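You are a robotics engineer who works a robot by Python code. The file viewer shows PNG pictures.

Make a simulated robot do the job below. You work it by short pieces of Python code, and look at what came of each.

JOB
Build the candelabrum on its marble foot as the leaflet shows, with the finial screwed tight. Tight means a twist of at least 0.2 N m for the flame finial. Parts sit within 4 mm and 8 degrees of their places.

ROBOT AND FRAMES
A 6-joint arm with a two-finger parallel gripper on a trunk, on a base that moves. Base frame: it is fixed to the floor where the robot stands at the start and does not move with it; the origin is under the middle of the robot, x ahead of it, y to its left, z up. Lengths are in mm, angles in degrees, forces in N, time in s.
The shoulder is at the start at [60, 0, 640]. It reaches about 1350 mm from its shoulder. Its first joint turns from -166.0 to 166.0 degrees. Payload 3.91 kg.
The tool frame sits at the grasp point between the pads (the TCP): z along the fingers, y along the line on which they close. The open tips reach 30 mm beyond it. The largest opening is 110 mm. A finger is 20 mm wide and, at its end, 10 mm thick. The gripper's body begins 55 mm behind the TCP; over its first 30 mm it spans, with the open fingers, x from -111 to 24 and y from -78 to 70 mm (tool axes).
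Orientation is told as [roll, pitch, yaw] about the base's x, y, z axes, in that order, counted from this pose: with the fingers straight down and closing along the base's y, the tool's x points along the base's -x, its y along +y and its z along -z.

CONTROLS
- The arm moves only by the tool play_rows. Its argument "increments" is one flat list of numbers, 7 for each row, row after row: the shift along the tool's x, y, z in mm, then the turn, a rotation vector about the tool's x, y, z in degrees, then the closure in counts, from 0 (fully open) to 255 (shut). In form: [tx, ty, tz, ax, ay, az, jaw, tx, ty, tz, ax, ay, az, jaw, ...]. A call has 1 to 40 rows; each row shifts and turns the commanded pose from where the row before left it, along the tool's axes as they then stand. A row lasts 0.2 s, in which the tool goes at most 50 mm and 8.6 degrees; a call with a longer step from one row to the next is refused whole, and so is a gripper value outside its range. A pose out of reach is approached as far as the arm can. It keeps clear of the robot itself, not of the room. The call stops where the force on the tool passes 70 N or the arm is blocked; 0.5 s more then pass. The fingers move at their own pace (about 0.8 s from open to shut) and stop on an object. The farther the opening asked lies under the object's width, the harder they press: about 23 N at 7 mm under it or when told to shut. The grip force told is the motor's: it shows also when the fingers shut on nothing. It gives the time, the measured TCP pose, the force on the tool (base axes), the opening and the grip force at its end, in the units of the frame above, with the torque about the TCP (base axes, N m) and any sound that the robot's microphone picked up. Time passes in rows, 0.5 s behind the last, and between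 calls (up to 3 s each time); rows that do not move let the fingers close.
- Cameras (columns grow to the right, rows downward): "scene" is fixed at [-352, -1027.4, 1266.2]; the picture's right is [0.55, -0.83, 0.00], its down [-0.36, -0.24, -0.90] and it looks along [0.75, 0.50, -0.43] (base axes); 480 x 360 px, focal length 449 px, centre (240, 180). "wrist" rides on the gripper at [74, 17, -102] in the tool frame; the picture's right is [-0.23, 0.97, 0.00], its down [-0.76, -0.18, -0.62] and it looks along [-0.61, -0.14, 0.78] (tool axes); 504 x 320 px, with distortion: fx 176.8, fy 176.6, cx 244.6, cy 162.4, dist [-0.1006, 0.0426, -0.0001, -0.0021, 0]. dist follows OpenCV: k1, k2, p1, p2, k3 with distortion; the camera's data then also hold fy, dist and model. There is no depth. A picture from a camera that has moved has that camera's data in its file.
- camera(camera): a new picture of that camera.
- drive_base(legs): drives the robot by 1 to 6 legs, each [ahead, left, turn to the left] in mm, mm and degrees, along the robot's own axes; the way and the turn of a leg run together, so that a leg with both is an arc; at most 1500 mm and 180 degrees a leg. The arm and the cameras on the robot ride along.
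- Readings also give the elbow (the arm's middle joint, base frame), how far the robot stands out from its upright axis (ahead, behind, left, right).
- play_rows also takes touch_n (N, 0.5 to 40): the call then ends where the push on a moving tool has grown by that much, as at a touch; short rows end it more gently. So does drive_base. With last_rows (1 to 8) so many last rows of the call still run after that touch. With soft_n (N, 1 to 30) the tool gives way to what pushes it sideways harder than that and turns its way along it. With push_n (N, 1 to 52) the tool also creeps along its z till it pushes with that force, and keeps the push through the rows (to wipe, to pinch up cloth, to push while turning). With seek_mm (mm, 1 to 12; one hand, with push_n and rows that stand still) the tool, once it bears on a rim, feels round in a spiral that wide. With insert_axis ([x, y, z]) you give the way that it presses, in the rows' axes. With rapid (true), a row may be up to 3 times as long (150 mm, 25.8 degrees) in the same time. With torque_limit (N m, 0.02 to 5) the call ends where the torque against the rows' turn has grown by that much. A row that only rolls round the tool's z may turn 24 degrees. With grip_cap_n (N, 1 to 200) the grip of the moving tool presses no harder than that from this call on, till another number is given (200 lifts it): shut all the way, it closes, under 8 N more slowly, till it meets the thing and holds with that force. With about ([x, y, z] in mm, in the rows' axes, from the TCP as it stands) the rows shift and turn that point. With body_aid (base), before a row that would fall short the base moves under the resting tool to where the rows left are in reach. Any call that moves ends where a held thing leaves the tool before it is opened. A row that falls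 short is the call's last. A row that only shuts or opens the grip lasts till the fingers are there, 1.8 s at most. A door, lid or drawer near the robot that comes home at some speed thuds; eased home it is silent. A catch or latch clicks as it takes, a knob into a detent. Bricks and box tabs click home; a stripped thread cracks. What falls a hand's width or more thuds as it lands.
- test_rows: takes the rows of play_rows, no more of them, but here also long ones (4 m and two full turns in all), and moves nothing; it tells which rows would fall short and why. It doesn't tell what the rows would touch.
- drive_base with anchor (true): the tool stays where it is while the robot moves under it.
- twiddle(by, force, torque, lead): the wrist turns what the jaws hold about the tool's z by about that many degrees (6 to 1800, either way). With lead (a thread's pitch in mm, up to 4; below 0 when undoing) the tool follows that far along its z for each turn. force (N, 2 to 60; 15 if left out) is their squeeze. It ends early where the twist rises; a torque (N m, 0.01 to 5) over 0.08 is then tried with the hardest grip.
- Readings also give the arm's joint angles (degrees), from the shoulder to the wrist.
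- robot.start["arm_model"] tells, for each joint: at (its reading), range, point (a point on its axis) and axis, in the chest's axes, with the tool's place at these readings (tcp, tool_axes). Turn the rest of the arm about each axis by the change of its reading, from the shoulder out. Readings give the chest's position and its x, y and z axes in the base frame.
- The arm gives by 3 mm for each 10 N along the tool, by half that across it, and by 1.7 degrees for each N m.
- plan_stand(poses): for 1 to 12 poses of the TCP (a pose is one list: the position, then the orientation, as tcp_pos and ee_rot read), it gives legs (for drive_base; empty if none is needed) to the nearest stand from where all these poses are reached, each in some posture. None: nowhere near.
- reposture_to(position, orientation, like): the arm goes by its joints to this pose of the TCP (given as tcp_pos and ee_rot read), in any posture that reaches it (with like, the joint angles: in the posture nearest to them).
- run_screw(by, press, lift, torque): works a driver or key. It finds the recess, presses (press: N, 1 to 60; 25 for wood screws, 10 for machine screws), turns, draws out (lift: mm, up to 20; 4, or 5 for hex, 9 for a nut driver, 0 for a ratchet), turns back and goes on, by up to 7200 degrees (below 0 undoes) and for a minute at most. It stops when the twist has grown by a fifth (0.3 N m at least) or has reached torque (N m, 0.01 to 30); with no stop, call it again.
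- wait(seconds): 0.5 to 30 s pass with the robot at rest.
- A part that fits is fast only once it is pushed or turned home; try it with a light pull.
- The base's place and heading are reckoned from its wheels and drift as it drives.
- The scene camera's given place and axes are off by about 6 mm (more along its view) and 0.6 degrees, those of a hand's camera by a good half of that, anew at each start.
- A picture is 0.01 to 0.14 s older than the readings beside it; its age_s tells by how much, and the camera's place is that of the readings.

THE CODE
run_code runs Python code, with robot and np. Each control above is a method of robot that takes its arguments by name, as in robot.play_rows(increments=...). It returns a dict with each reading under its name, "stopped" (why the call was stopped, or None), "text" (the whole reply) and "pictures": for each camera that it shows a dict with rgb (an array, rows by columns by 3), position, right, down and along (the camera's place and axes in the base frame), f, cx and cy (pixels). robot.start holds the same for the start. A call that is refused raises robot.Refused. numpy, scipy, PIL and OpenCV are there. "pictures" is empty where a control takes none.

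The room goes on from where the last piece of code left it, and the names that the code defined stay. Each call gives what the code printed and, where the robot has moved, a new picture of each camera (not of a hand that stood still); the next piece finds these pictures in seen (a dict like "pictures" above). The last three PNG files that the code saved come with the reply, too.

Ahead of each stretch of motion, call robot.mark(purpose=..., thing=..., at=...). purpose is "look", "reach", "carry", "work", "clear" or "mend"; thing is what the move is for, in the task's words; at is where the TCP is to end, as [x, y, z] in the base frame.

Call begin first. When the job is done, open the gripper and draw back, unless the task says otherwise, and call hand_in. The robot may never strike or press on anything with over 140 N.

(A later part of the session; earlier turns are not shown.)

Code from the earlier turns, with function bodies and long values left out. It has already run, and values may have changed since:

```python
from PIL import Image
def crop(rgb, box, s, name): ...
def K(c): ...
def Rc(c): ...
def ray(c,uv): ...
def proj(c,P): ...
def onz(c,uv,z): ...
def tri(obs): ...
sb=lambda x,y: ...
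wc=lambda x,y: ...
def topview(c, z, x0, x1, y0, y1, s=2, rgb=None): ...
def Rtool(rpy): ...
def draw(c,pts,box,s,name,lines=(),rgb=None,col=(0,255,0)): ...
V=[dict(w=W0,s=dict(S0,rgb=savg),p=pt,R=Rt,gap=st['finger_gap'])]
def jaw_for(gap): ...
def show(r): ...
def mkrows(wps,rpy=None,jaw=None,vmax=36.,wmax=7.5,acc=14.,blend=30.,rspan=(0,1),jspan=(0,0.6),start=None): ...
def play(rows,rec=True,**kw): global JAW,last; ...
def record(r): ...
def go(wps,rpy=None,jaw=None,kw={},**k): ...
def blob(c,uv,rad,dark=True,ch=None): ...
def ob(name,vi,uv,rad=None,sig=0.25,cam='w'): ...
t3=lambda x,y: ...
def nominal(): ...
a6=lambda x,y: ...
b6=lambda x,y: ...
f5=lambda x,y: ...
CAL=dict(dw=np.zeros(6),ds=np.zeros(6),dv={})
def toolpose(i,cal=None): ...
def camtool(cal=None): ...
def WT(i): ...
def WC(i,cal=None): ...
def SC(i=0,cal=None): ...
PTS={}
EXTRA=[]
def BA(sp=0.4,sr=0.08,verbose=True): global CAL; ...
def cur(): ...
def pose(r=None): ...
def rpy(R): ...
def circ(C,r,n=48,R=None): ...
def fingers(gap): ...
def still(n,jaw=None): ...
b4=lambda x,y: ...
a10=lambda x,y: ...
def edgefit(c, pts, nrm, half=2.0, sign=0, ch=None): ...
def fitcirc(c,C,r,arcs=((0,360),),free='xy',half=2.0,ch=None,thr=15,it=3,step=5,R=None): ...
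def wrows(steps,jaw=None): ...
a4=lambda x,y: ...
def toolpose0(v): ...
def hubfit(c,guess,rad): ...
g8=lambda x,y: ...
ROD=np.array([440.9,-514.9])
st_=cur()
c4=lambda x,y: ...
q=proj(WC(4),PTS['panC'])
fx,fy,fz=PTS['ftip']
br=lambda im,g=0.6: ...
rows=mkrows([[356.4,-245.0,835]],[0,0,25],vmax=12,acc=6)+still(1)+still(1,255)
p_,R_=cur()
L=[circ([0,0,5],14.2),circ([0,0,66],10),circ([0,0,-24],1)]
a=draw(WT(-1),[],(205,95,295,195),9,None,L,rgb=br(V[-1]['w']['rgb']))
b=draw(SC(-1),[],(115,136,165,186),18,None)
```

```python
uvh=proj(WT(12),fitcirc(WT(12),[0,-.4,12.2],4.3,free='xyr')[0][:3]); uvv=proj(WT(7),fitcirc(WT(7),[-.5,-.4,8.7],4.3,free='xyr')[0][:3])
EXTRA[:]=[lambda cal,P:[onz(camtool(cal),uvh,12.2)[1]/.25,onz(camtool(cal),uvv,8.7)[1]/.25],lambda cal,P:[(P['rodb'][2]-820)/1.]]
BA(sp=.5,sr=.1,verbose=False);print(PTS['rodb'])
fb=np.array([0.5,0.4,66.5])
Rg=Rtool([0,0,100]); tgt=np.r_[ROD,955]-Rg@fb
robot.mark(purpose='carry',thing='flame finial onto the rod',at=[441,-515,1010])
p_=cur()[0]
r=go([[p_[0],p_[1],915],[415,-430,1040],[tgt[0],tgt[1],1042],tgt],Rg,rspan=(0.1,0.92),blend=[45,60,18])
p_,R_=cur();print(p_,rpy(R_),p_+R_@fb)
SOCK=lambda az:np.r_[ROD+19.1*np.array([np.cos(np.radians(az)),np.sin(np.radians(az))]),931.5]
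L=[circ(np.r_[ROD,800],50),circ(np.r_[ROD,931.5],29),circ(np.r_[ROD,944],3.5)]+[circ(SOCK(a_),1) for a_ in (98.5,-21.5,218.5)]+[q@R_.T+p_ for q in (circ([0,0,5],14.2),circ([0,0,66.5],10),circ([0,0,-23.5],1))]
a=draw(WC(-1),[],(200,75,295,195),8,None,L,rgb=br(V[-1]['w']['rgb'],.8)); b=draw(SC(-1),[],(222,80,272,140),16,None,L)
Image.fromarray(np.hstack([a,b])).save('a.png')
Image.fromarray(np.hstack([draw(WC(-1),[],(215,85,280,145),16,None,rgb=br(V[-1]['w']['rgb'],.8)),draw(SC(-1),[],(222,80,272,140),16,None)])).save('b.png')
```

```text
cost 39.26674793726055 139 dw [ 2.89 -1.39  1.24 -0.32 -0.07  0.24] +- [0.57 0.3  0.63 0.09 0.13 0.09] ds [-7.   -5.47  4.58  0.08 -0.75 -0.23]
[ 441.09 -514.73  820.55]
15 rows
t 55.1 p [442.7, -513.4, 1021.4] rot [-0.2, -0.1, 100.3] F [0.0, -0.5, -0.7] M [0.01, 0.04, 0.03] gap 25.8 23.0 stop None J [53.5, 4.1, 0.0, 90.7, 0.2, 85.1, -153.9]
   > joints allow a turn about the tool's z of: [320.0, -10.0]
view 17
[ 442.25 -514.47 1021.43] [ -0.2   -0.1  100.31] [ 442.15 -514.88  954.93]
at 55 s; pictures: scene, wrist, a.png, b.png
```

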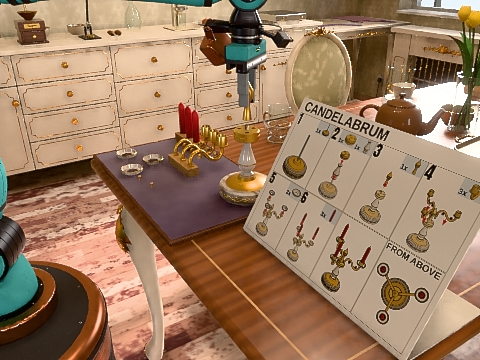

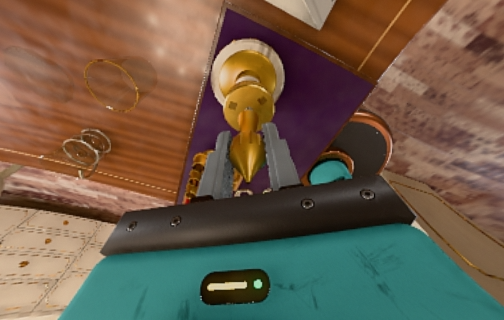

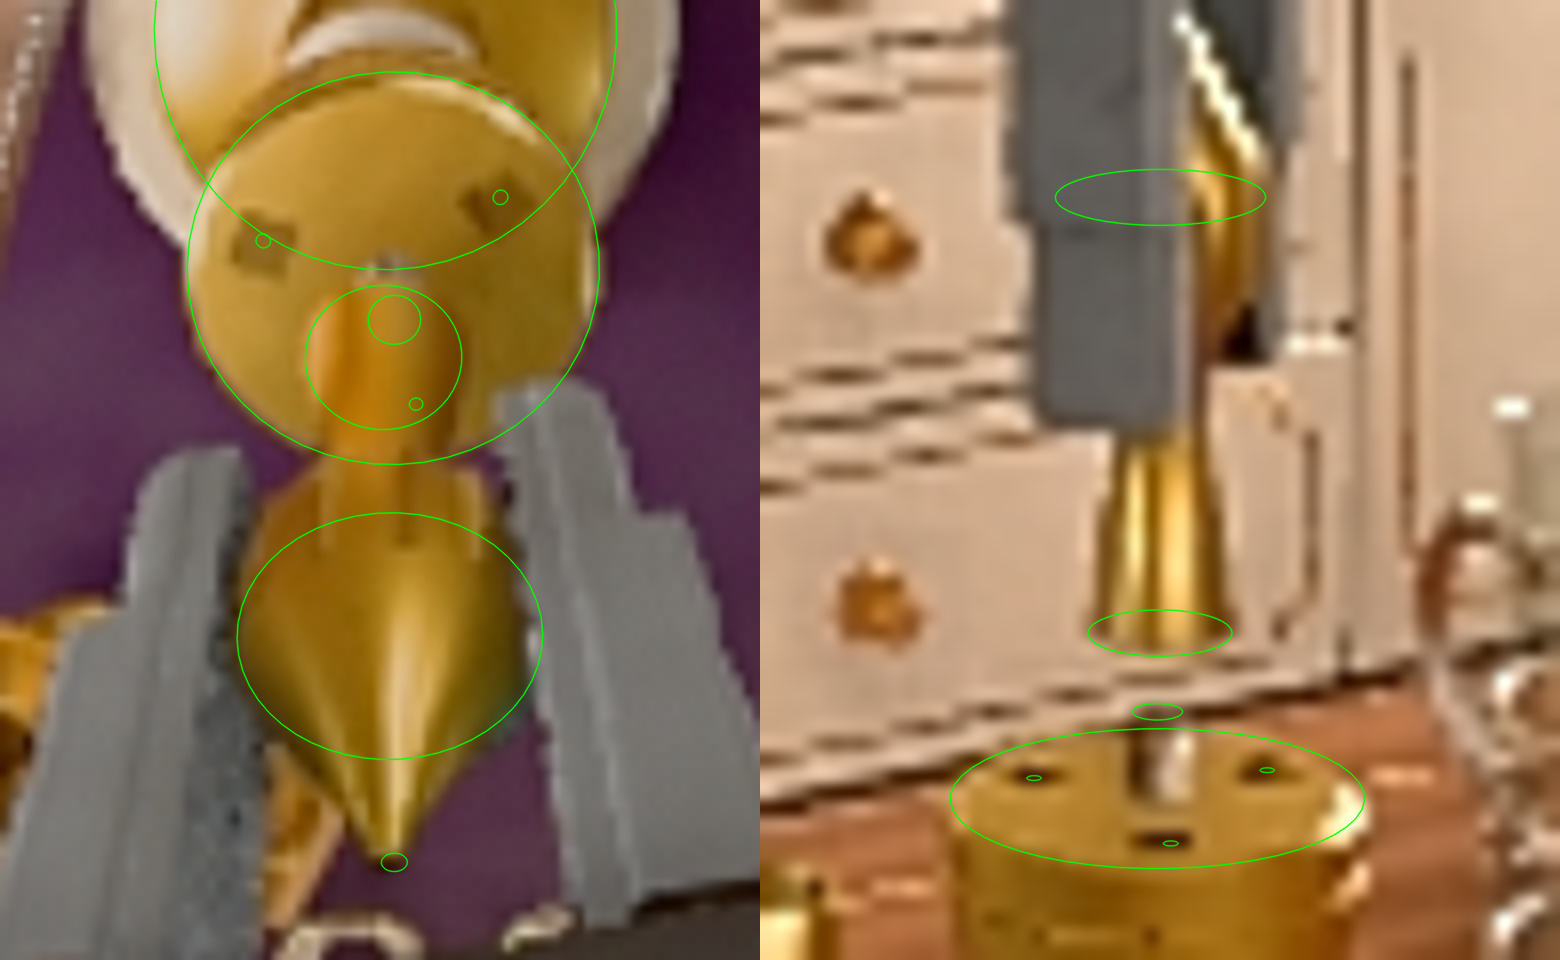

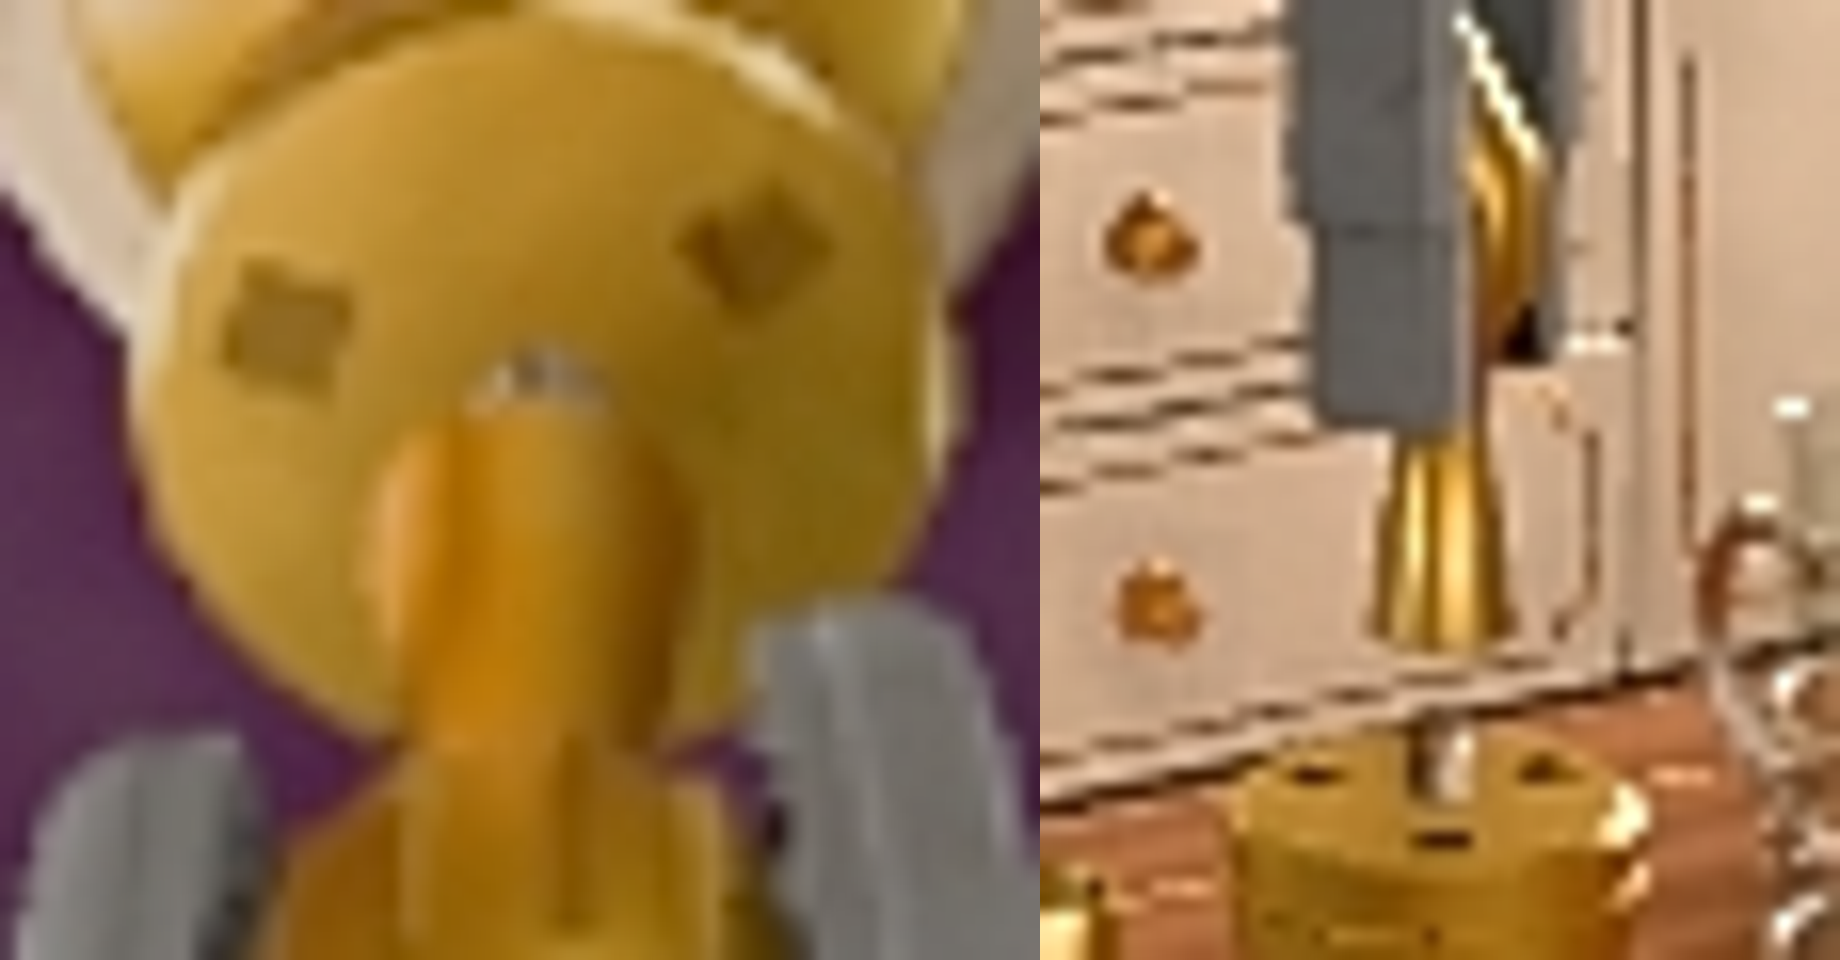

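```python
g16=lambda x,y:(215+x/16,85+y/16)
s1=onz(WC(17),g16(288,326),931.5);s2=onz(WC(17),g16(751,246),931.5)
print(s1,s2,np.linalg.norm(s1-s2)/np.sqrt(3),s1-SOCK(-21.5),s2-SOCK(218.5))
print('rod',onz(WC(17),g16(537,400),931.5))
print('finial base',onz(WT(17),g16(530,548),66.5), fitcirc(WT(17),[0,0,66.5],10,((-70,100),),'xy',thr=8))
print(fitcirc(WC(17),[441,-516,800],50,((185,355),),'xy',half=2.5,ch=(0,0,1)))
print(fitcirc(WC(13),[441,-516,800],50,((55,225),),'xy',half=2.5,ch=(0,0,1)))
print(p_+R_@[0,0,66.5])
```

```text
[ 458.54 -521.53  931.5 ] [ 426.56 -525.96  931.5 ] 18.642488221030582 [-0.13  0.37  0.  ] [0.61 0.83 0.  ]
rod [ 441.49 -515.44  931.5 ]
finial base [ 0.65  0.4  66.5 ] (array([ 0.53,  0.95, 66.5 , 10.  ]), 0.72, 31)
(array([ 441.56, -513.41,  800.  ,   50.  ]), 0.24, 28)
(array([ 441.35, -516.05,  800.  ,   50.  ]), 0.85, 33)
[ 442.45 -514.31  954.93]
at 55 s; pictures: none, as the robot has not moved
```

```python
r=play(wrows([[-.7,.2,-3],[0,0,-3]]+[[0,0,-1.5]]*12),touch_n=4)
p_,R_=cur();print(p_,rpy(R_),p_+R_@fb)
def finview(name='a.png'):
    p_,R_=cur()
    L=[circ(np.r_[ROD,931.5],29)]+[q@R_.T+p_ for q in (circ([0,0,66.5],10),circ([0,0,-23.5],1))]
    a=draw(WC(-1),[],(200,75,295,195),8,None,L,rgb=br(V[-1]['w']['rgb'],.8)); b=draw(SC(-1),[],(222,85,272,145),16,None)
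    Image.fromarray(np.hstack([a,b])).save(name)
finview()
```

```text
t 58.0 p [440.8, -513.3, 1003.1] rot [-0.3, -0.1, 100.3] F [1.6, 3.0, -1.4] M [0.01, -0.05, 0.0] gap 25.7 22.7 stop stopped in row 12: the force on the tool changed by as much as was asked; the commanded pose now lies on the row's line, as far along as the tool got J [53.6, 4.0, 0.0, 92.7, 0.3, 83.1, -154.0]
   > joints allow a turn about the tool's z of: [320.0, -10.0]
   > stopped in row 12: the force on the tool changed by as much as was asked; the commanded pose now lies on the row's line, as far along as the tool got
view 18
[ 439.99 -513.98 1002.63] [ -0.27  -0.08 100.27] [ 439.97 -514.39  936.12]
at 58 s; pictures: scene, wrist, a.png
```

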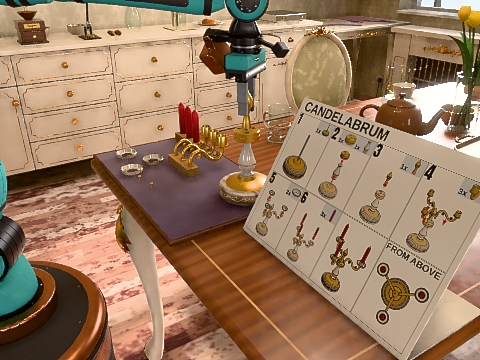

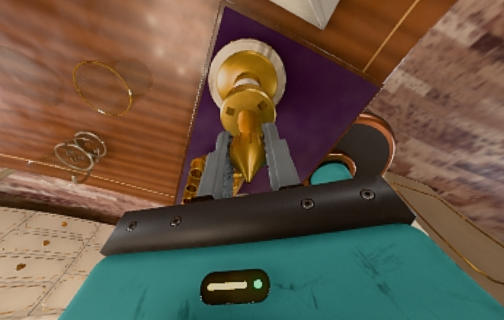

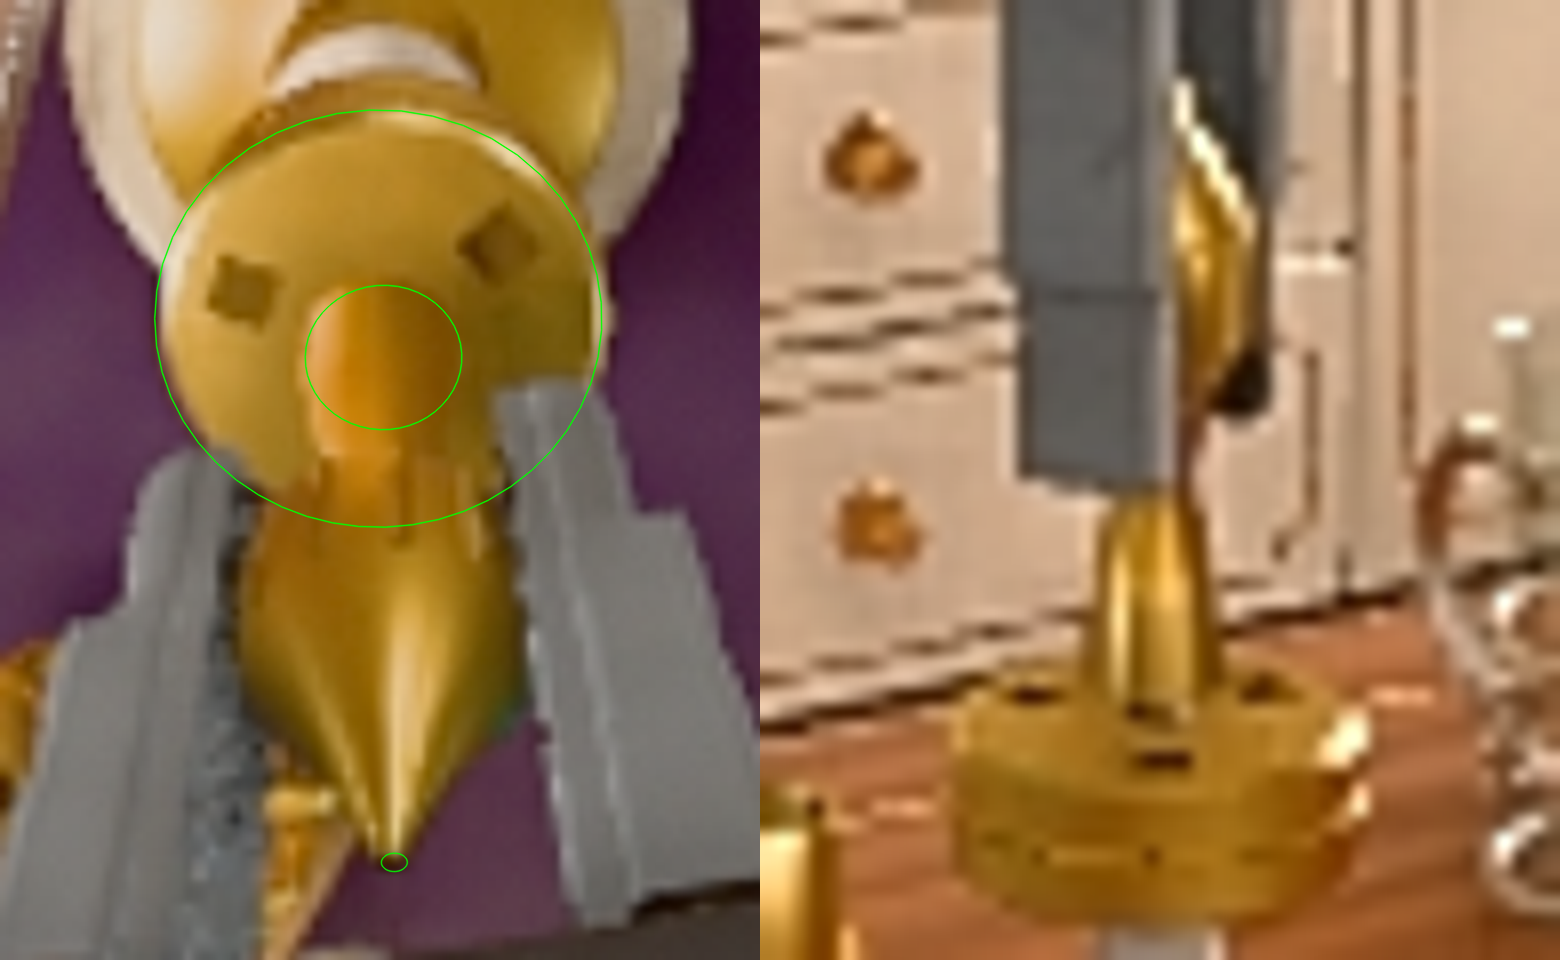

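```python
robot.mark(purpose='work',thing='screw the flame finial tight',at=[441,-515,998])
rows=[[0,0,0,0,0,a_,255] for a_ in [8,16]+[20]*13+[14,7]]
rows[0][:3]=list(R_.T@[.4,.2,0])
r=play(rows,push_n=4,torque_limit=0.15)
p_,R_=cur();print(p_,rpy(R_),p_+R_@fb)
finview()
```

```text
t 62.7 p [441.6, -515.1, 1001.2] rot [0.1, 0.2, 154.8] F [-5.6, 0.0, 1.9] M [-0.03, 0.04, 0.0] gap 25.7 23.5 stop None J [53.5, 4.0, 0.0, 92.9, -0.1, 82.7, 151.6]
   > joints allow a turn about the tool's z of: [20.0, -320.0]
view 19
[ 441.   -515.49 1000.64] [  0.2    0.18 154.81] [ 441.37 -516.36  934.15]
at 63 s; pictures: scene, wrist, a.png
```

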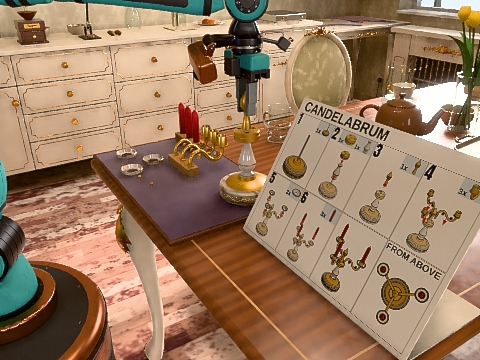

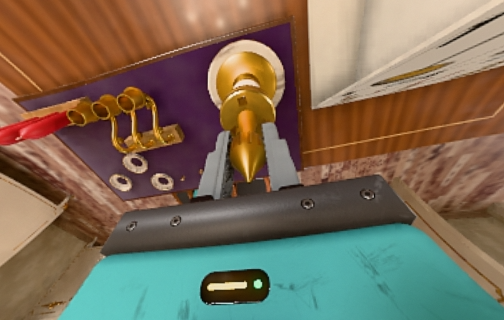

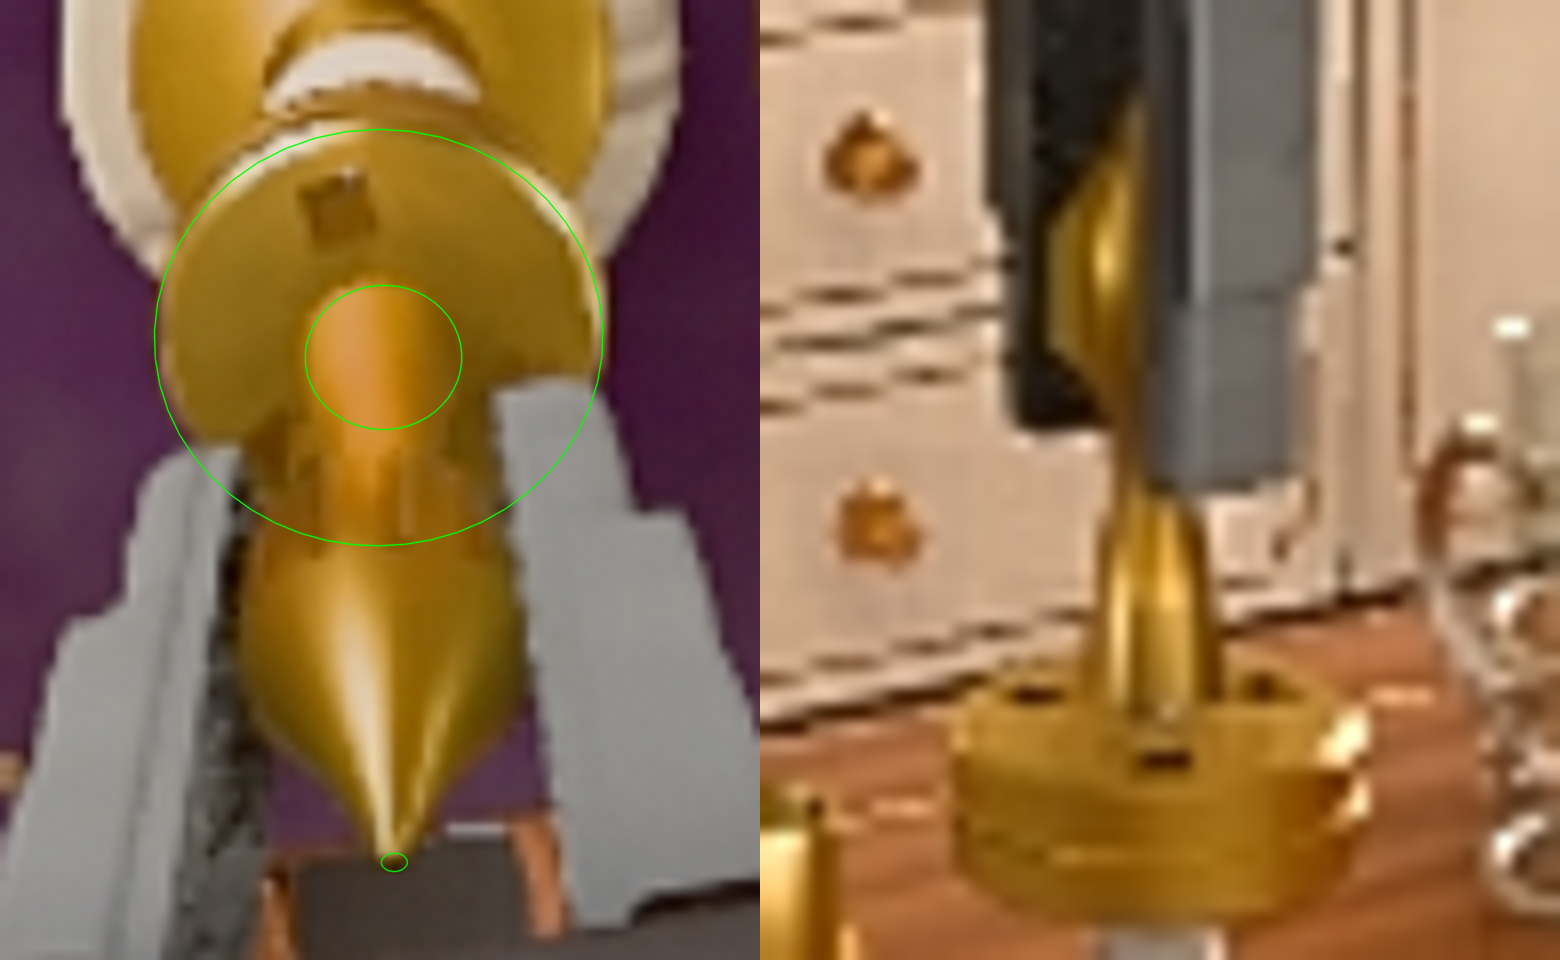

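```python
def spin(deg,jaw,vmax=23.,acc=9.):
    n=1
    while True:
        k=np.arange(n); vel=np.minimum(vmax,np.minimum(acc*(k+1),acc*(n-k)))
        if vel.sum()>=abs(deg): break
        n+=1
    return [[0,0,0,0,0,v*deg/vel.sum(),jaw] for v in vel]
jo=jaw_for(38)
back=spin(-305,jo); back[0][:3]=list(cur()[1].T@[-.4,.1,.6])
play(still(1,jo)+back+still(1,jo)+still(1,255),rec=False,grip_cap_n=12)
r=play(spin(305,255,vmax=18),push_n=3,torque_limit=0.12)
p_,R_=cur();print(p_,rpy(R_),p_+R_@fb)
finview()
```

```text
t 67.4 p [440.9, -515.8, 1000.7] rot [-0.3, -0.2, 100.4] F [0.1, -2.9, 0.6] M [-0.05, -0.02, -0.01] gap 26.3 8.5 stop None J [53.6, 4.1, 0.0, 92.8, 0.3, 82.9, -154.1]
   > mean force: [-0.08, -0.15, 0.14]
   > joints allow a turn about the tool's z of: [320.0, -10.0]
t 72.0 p [441.5, -514.0, 999.8] rot [0.1, 0.2, 155.1] F [-2.3, 1.6, 1.4] M [-0.02, -0.04, 0.02] gap 25.7 10.3 stop None J [53.6, 4.1, 0.0, 93.0, 0.1, 82.6, 151.3]
   > joints allow a turn about the tool's z of: [20.0, -320.0]
view 20
[ 441.37 -514.76  999.66] [  0.11   0.17 155.07] [ 441.79 -515.53  933.16]
at 72 s; pictures: scene, wrist, a.png
```

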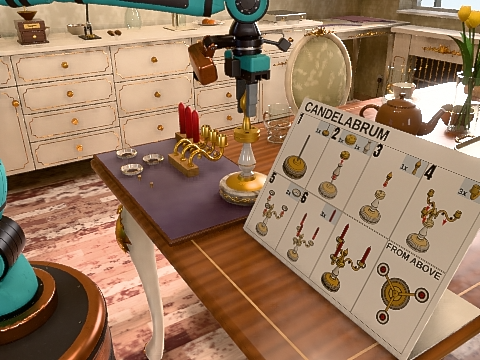

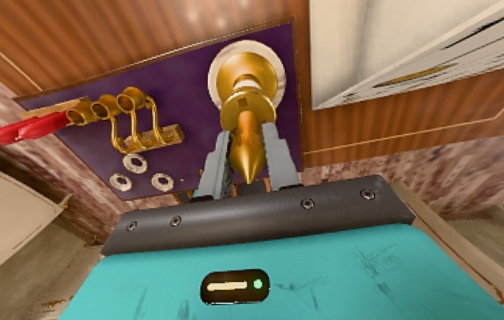

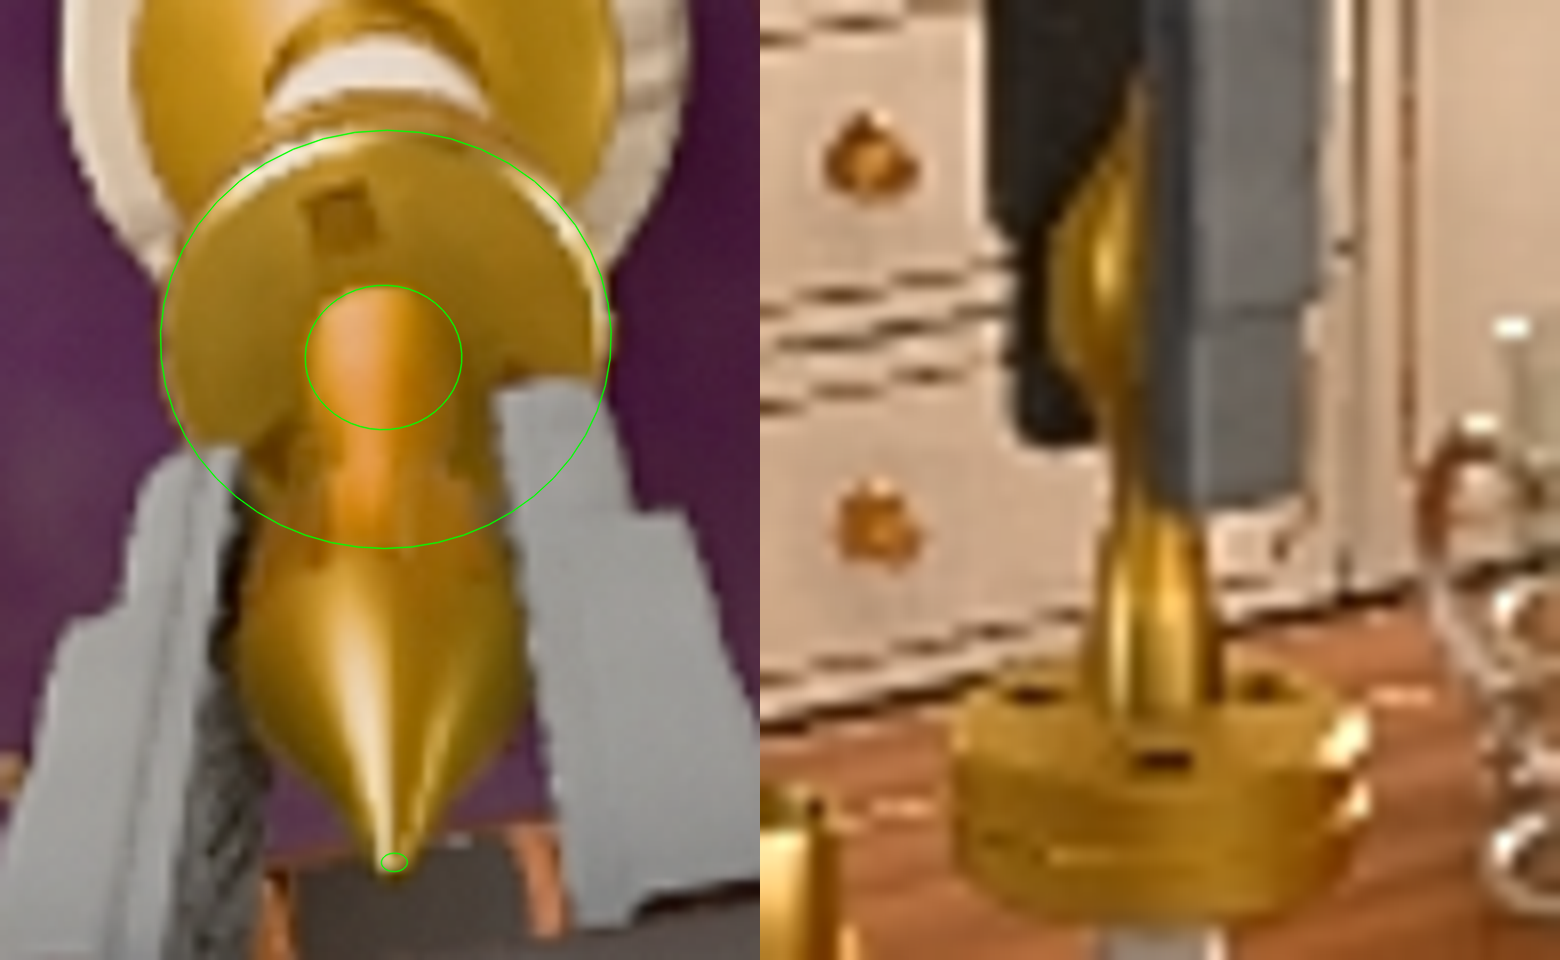

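```python
def stroke(dz=0.5):
    back=spin(-305,jo); back[0][:3]=list(cur()[1].T@[0,0,dz])
    play(still(1,jo)+back+still(1,jo)+still(1,255),rec=False,grip_cap_n=12)
    r=play(spin(305,255,vmax=18),push_n=3,torque_limit=0.12)
    p_,R_=cur();print(p_,rpy(R_),p_+R_@fb)
    finview(); return r
r=stroke()
```

```text
t 77.1 p [441.5, -513.7, 999.4] rot [-0.2, 0.0, 100.2] F [-1.0, 0.5, -0.4] M [0.03, 0.07, -0.02] gap 26.2 11.0 stop None J [53.6, 4.1, 0.0, 93.0, 0.2, 82.7, -153.9]
   > mean force: [-0.29, 0.84, -0.08]
   > joints allow a turn about the tool's z of: [320.0, -10.0]
t 81.8 p [441.5, -514.2, 996.2] rot [-0.1, 0.1, 155.3] F [0.4, -1.5, 0.7] M [-0.01, -0.07, 0.05] gap 25.7 10.3 stop None J [53.6, 4.1, 0.0, 93.2, 0.2, 82.5, 151.2]
   > joints allow a turn about the tool's z of: [20.0, -320.0]
view 21
[ 441.55 -515.31  997.09] [ -0.09   0.17 155.2 ] [ 442.06 -515.87  930.59]
at 82 s; pictures: scene, wrist, a.png
```

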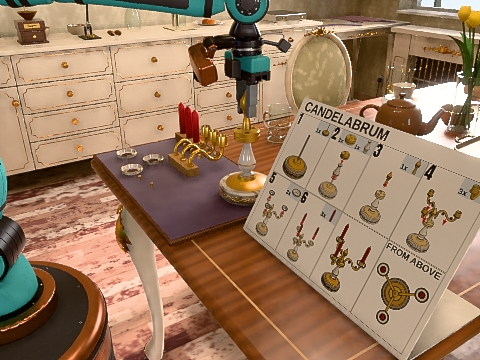

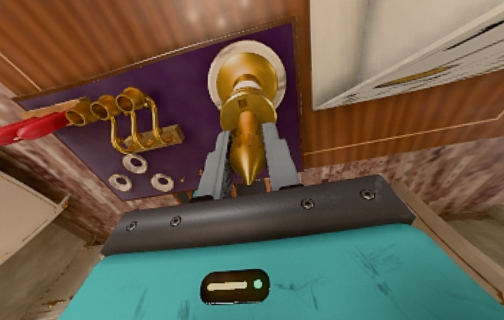

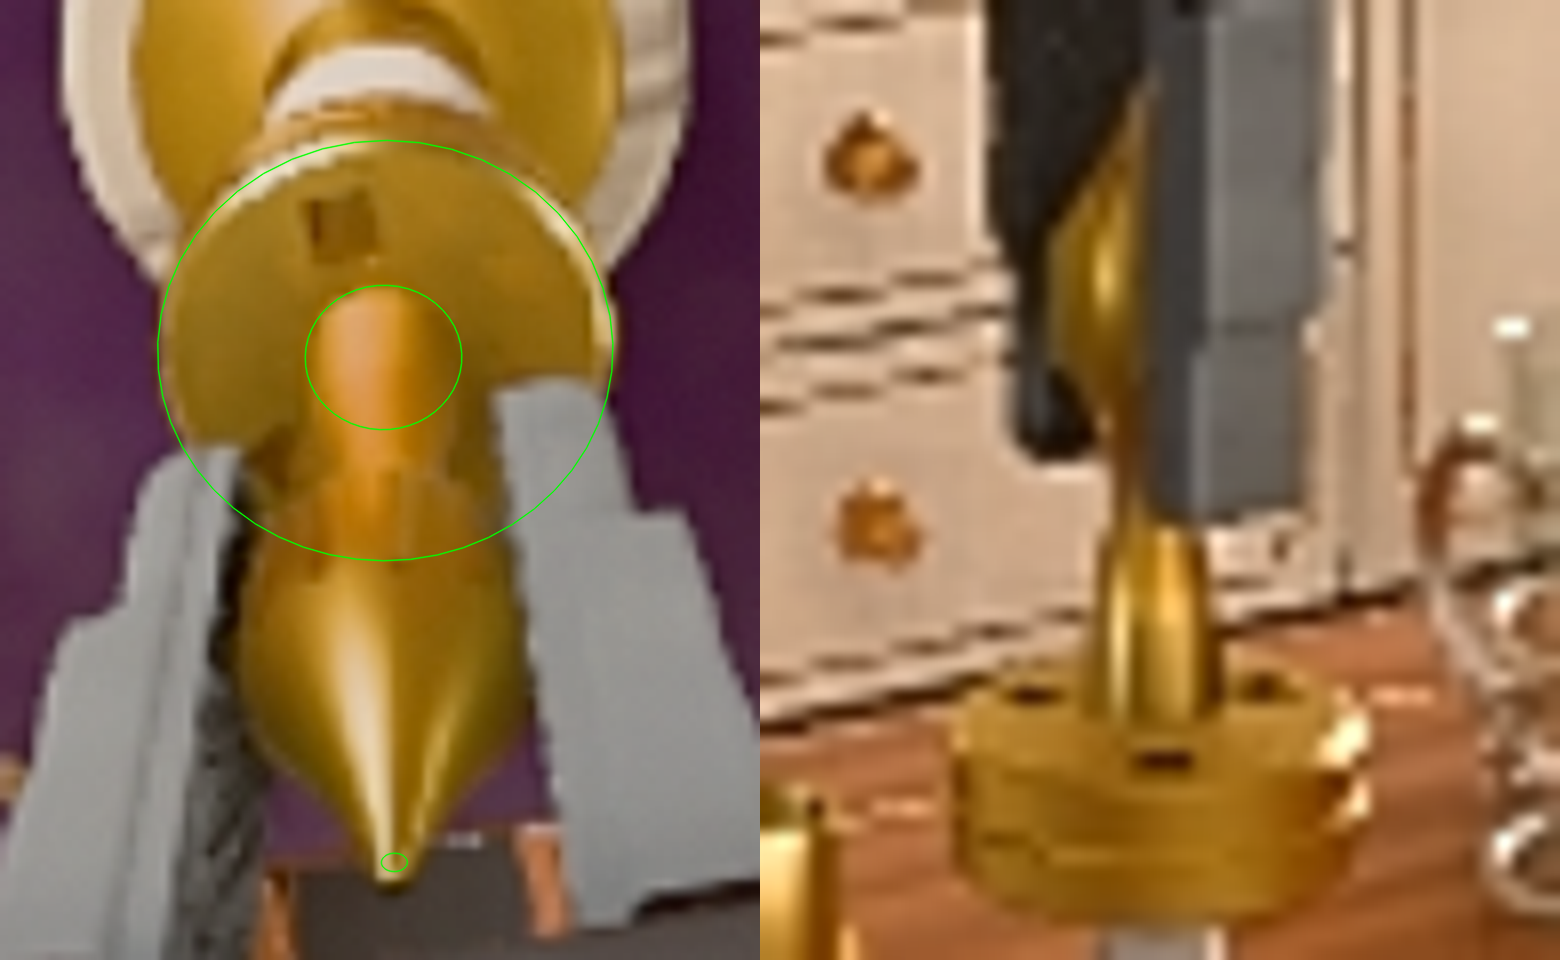

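```python
r=stroke(1.0)
Image.fromarray(np.hstack([draw(SC(i),[],(235,85,260,140),14,None) for i in range(18,len(V))])).save('b.png')
```

```text
t 86.9 p [441.3, -513.8, 996.6] rot [-0.3, 0.0, 100.3] F [0.3, 0.3, 1.0] M [0.01, -0.06, -0.04] gap 26.4 11.3 stop None J [53.6, 4.0, 0.0, 93.2, 0.3, 82.6, -153.9]
   > mean force: [-0.01, -0.28, 0.47]
   > joints allow a turn about the tool's z of: [320.0, -10.0]
t 91.4 p [440.6, -514.6, 995.4] rot [-0.1, 0.3, 155.1] F [-2.1, 1.2, 1.5] M [-0.08, 0.05, 0.02] gap 25.8 10.5 stop None J [53.6, 4.0, 0.0, 93.3, 0.2, 82.2, 151.3]
   > joints allow a turn about the tool's z of: [20.0, -320.0]
view 22
[ 440.24 -515.11  995.92] [ -0.11   0.28 155.06] [ 440.87 -515.71  929.43]
at 91 s; pictures: scene, wrist, a.png, b.png
```

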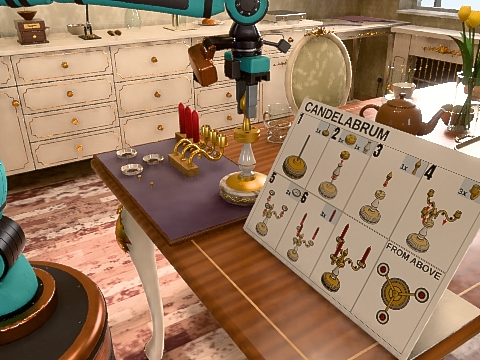

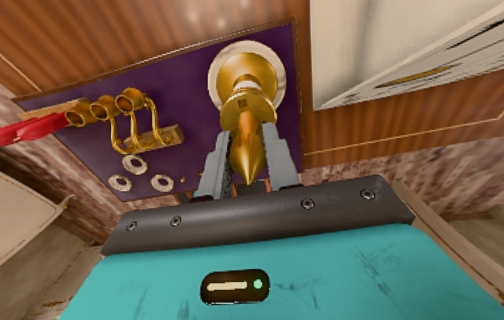

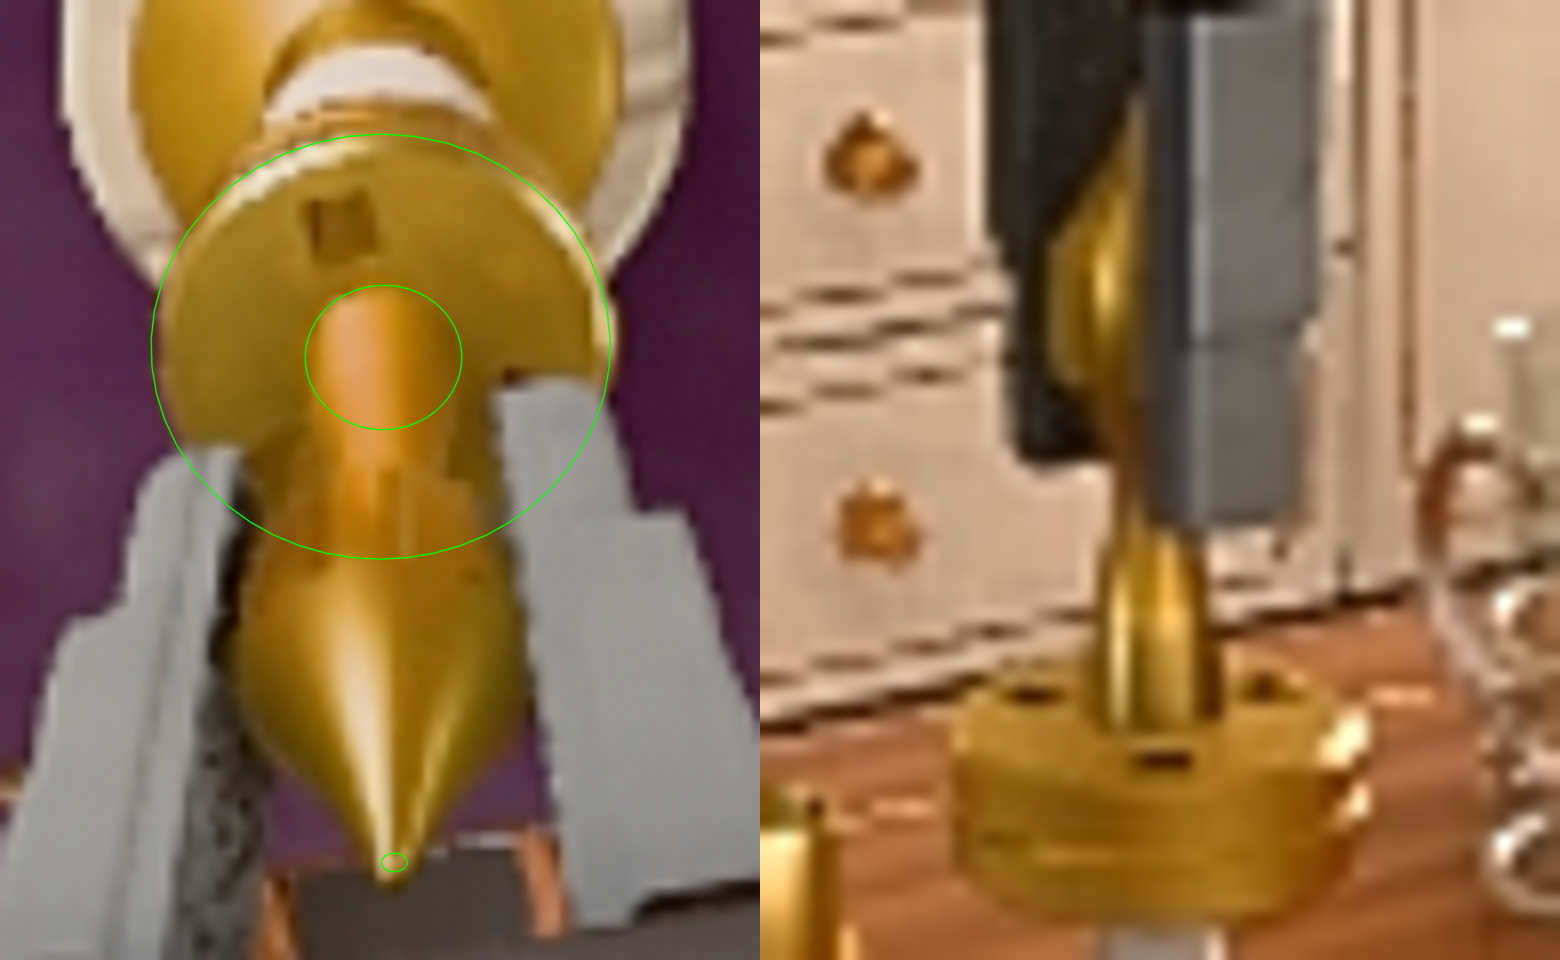

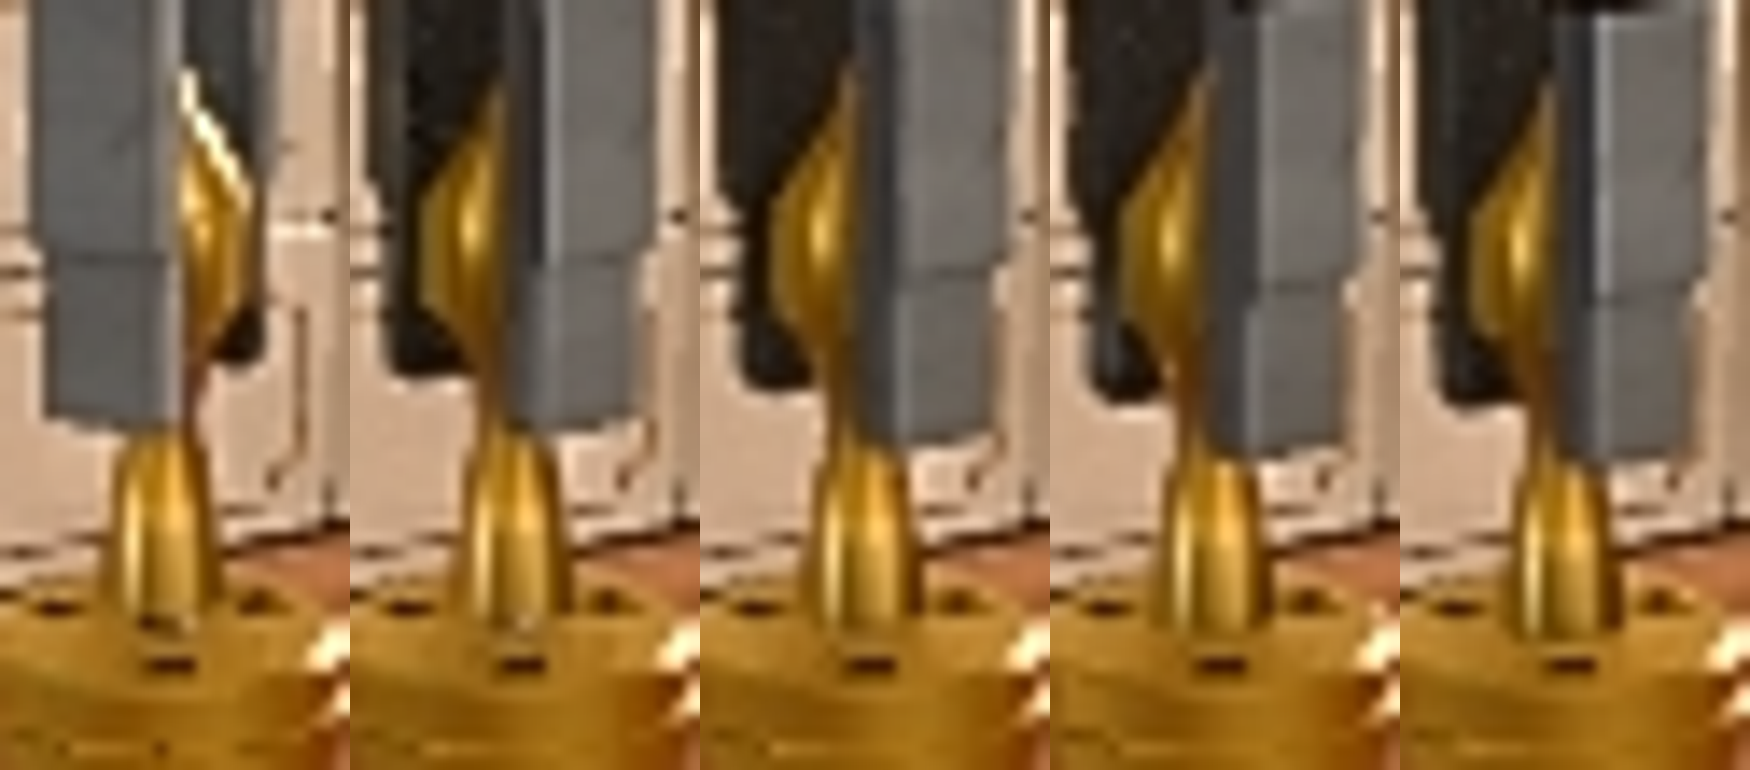

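```python
r=stroke(1.0)
```

```text
t 96.5 p [441.7, -515.4, 997.2] rot [-0.3, -0.1, 100.2] F [1.0, -2.9, 1.6] M [-0.03, 0.0, 0.02] gap 26.1 11.2 stop None J [53.6, 4.1, 0.0, 93.2, 0.3, 82.5, -153.8]
   > mean force: [0.57, -0.52, 0.54]
   > joints allow a turn about the tool's z of: [320.0, -10.0]
t 100.5 p [441.8, -514.8, 996.3] rot [0.0, 0.2, -151.7] F [-0.4, -0.2, -0.3] M [0.04, 0.02, 0.05] gap 26.1 11.8 stop stopped in row 17: the torque grew by the amount asked; the commanded pose is now the measured one J [53.5, 4.1, 0.0, 93.3, 0.2, 82.5, 98.1]
   > joints allow a turn about the tool's z of: [70.0, -270.0]
   > stopped in row 17: the torque grew by the amount asked; the commanded pose is now the measured one
view 23
[ 442.07 -515.19  995.95] [  -0.     0.2 -151.6] [ 442.91 -515.19  929.46]
at 101 s; pictures: scene, wrist, a.png
```

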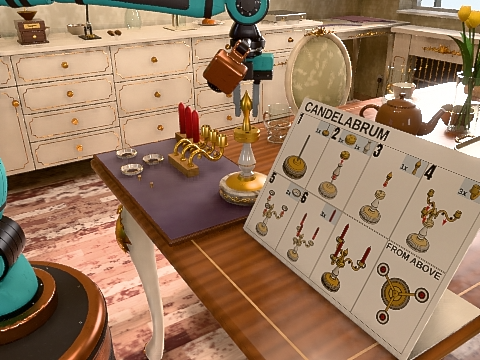

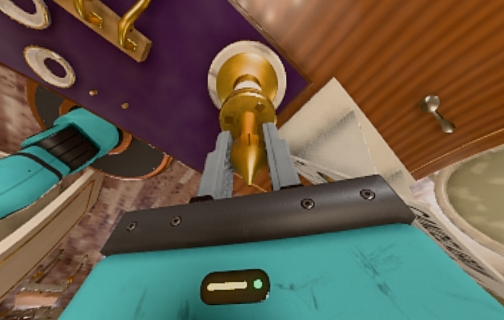

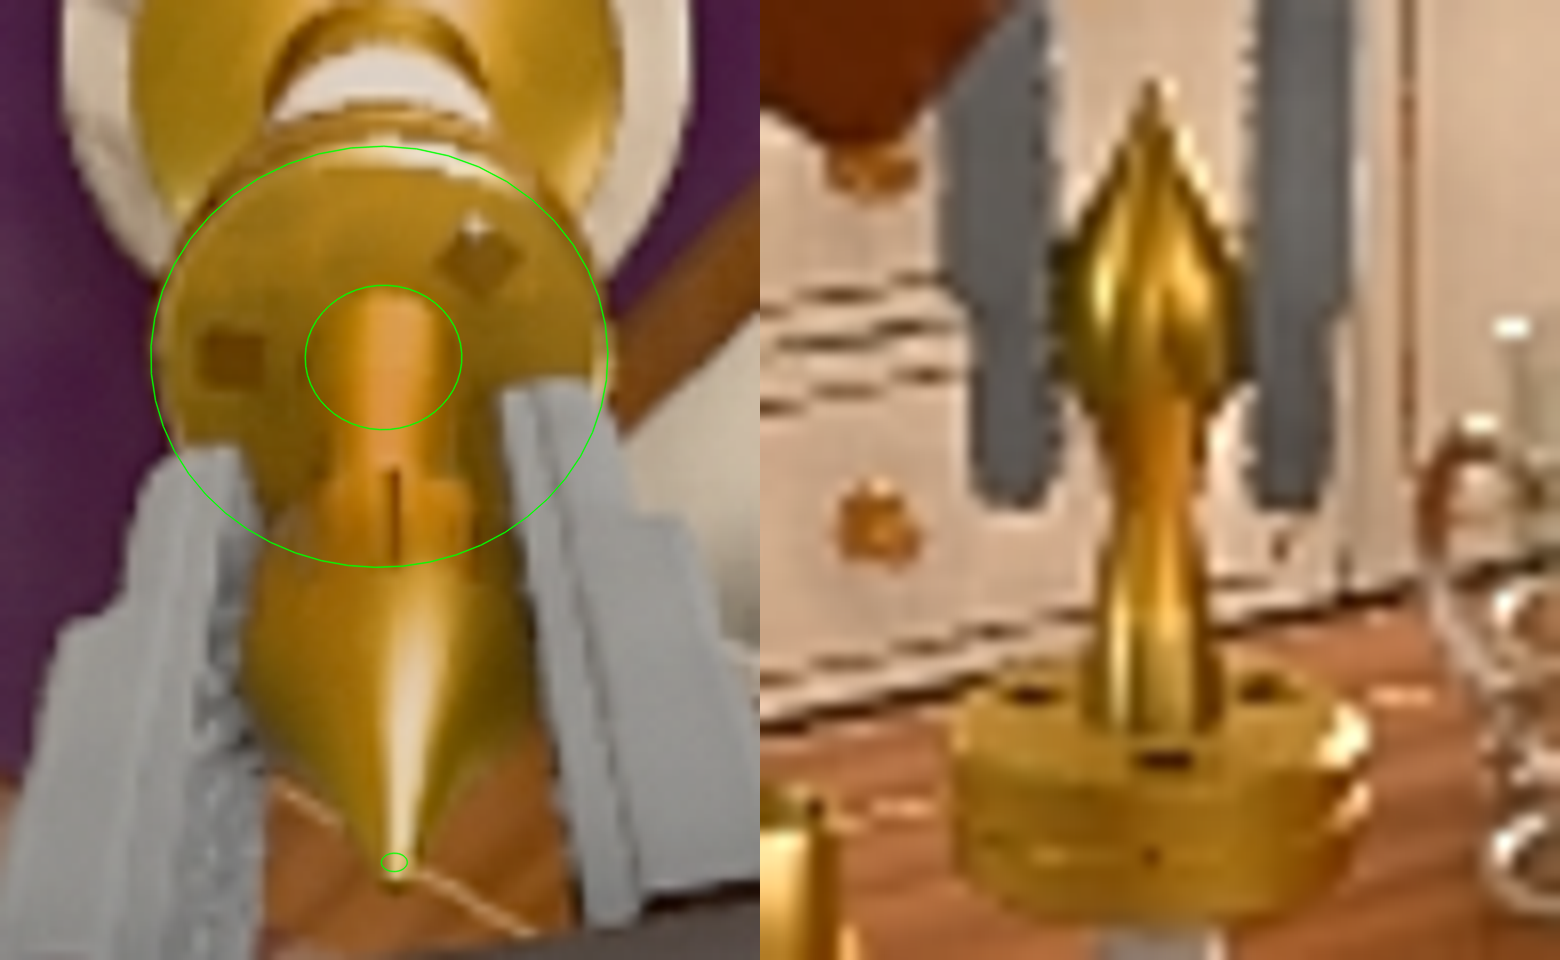

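```python
r=play(still(2,255)+[[0,0,0,0,0,2,255]]*28,torque_limit=0.29,grip_cap_n=35)
p_,R_=cur();print(p_,rpy(R_))
finview()
Image.fromarray(np.hstack([draw(SC(i),[],(215,120,275,210),10,None) for i in (-2,-1)])).save('b.png')
```

```text
t 103.9 p [441.7, -514.9, 996.3] rot [0.1, 0.2, -160.0] F [-0.3, 0.8, 2.1] M [-0.01, 0.0, -0.08] gap 25.5 22.0 stop stopped in row 8: the torque grew by the amount asked; the commanded pose is now the measured one J [53.5, 4.1, 0.0, 93.3, 0.2, 82.4, 106.4]
   > joints allow a turn about the tool's z of: [60.0, -270.0]
   > stopped in row 8: the torque grew by the amount asked; the commanded pose is now the measured one
view 24
[ 441.75 -515.31  995.7 ] [   0.      0.12 -159.97]
at 104 s; pictures: scene, wrist, a.png, b.png
```

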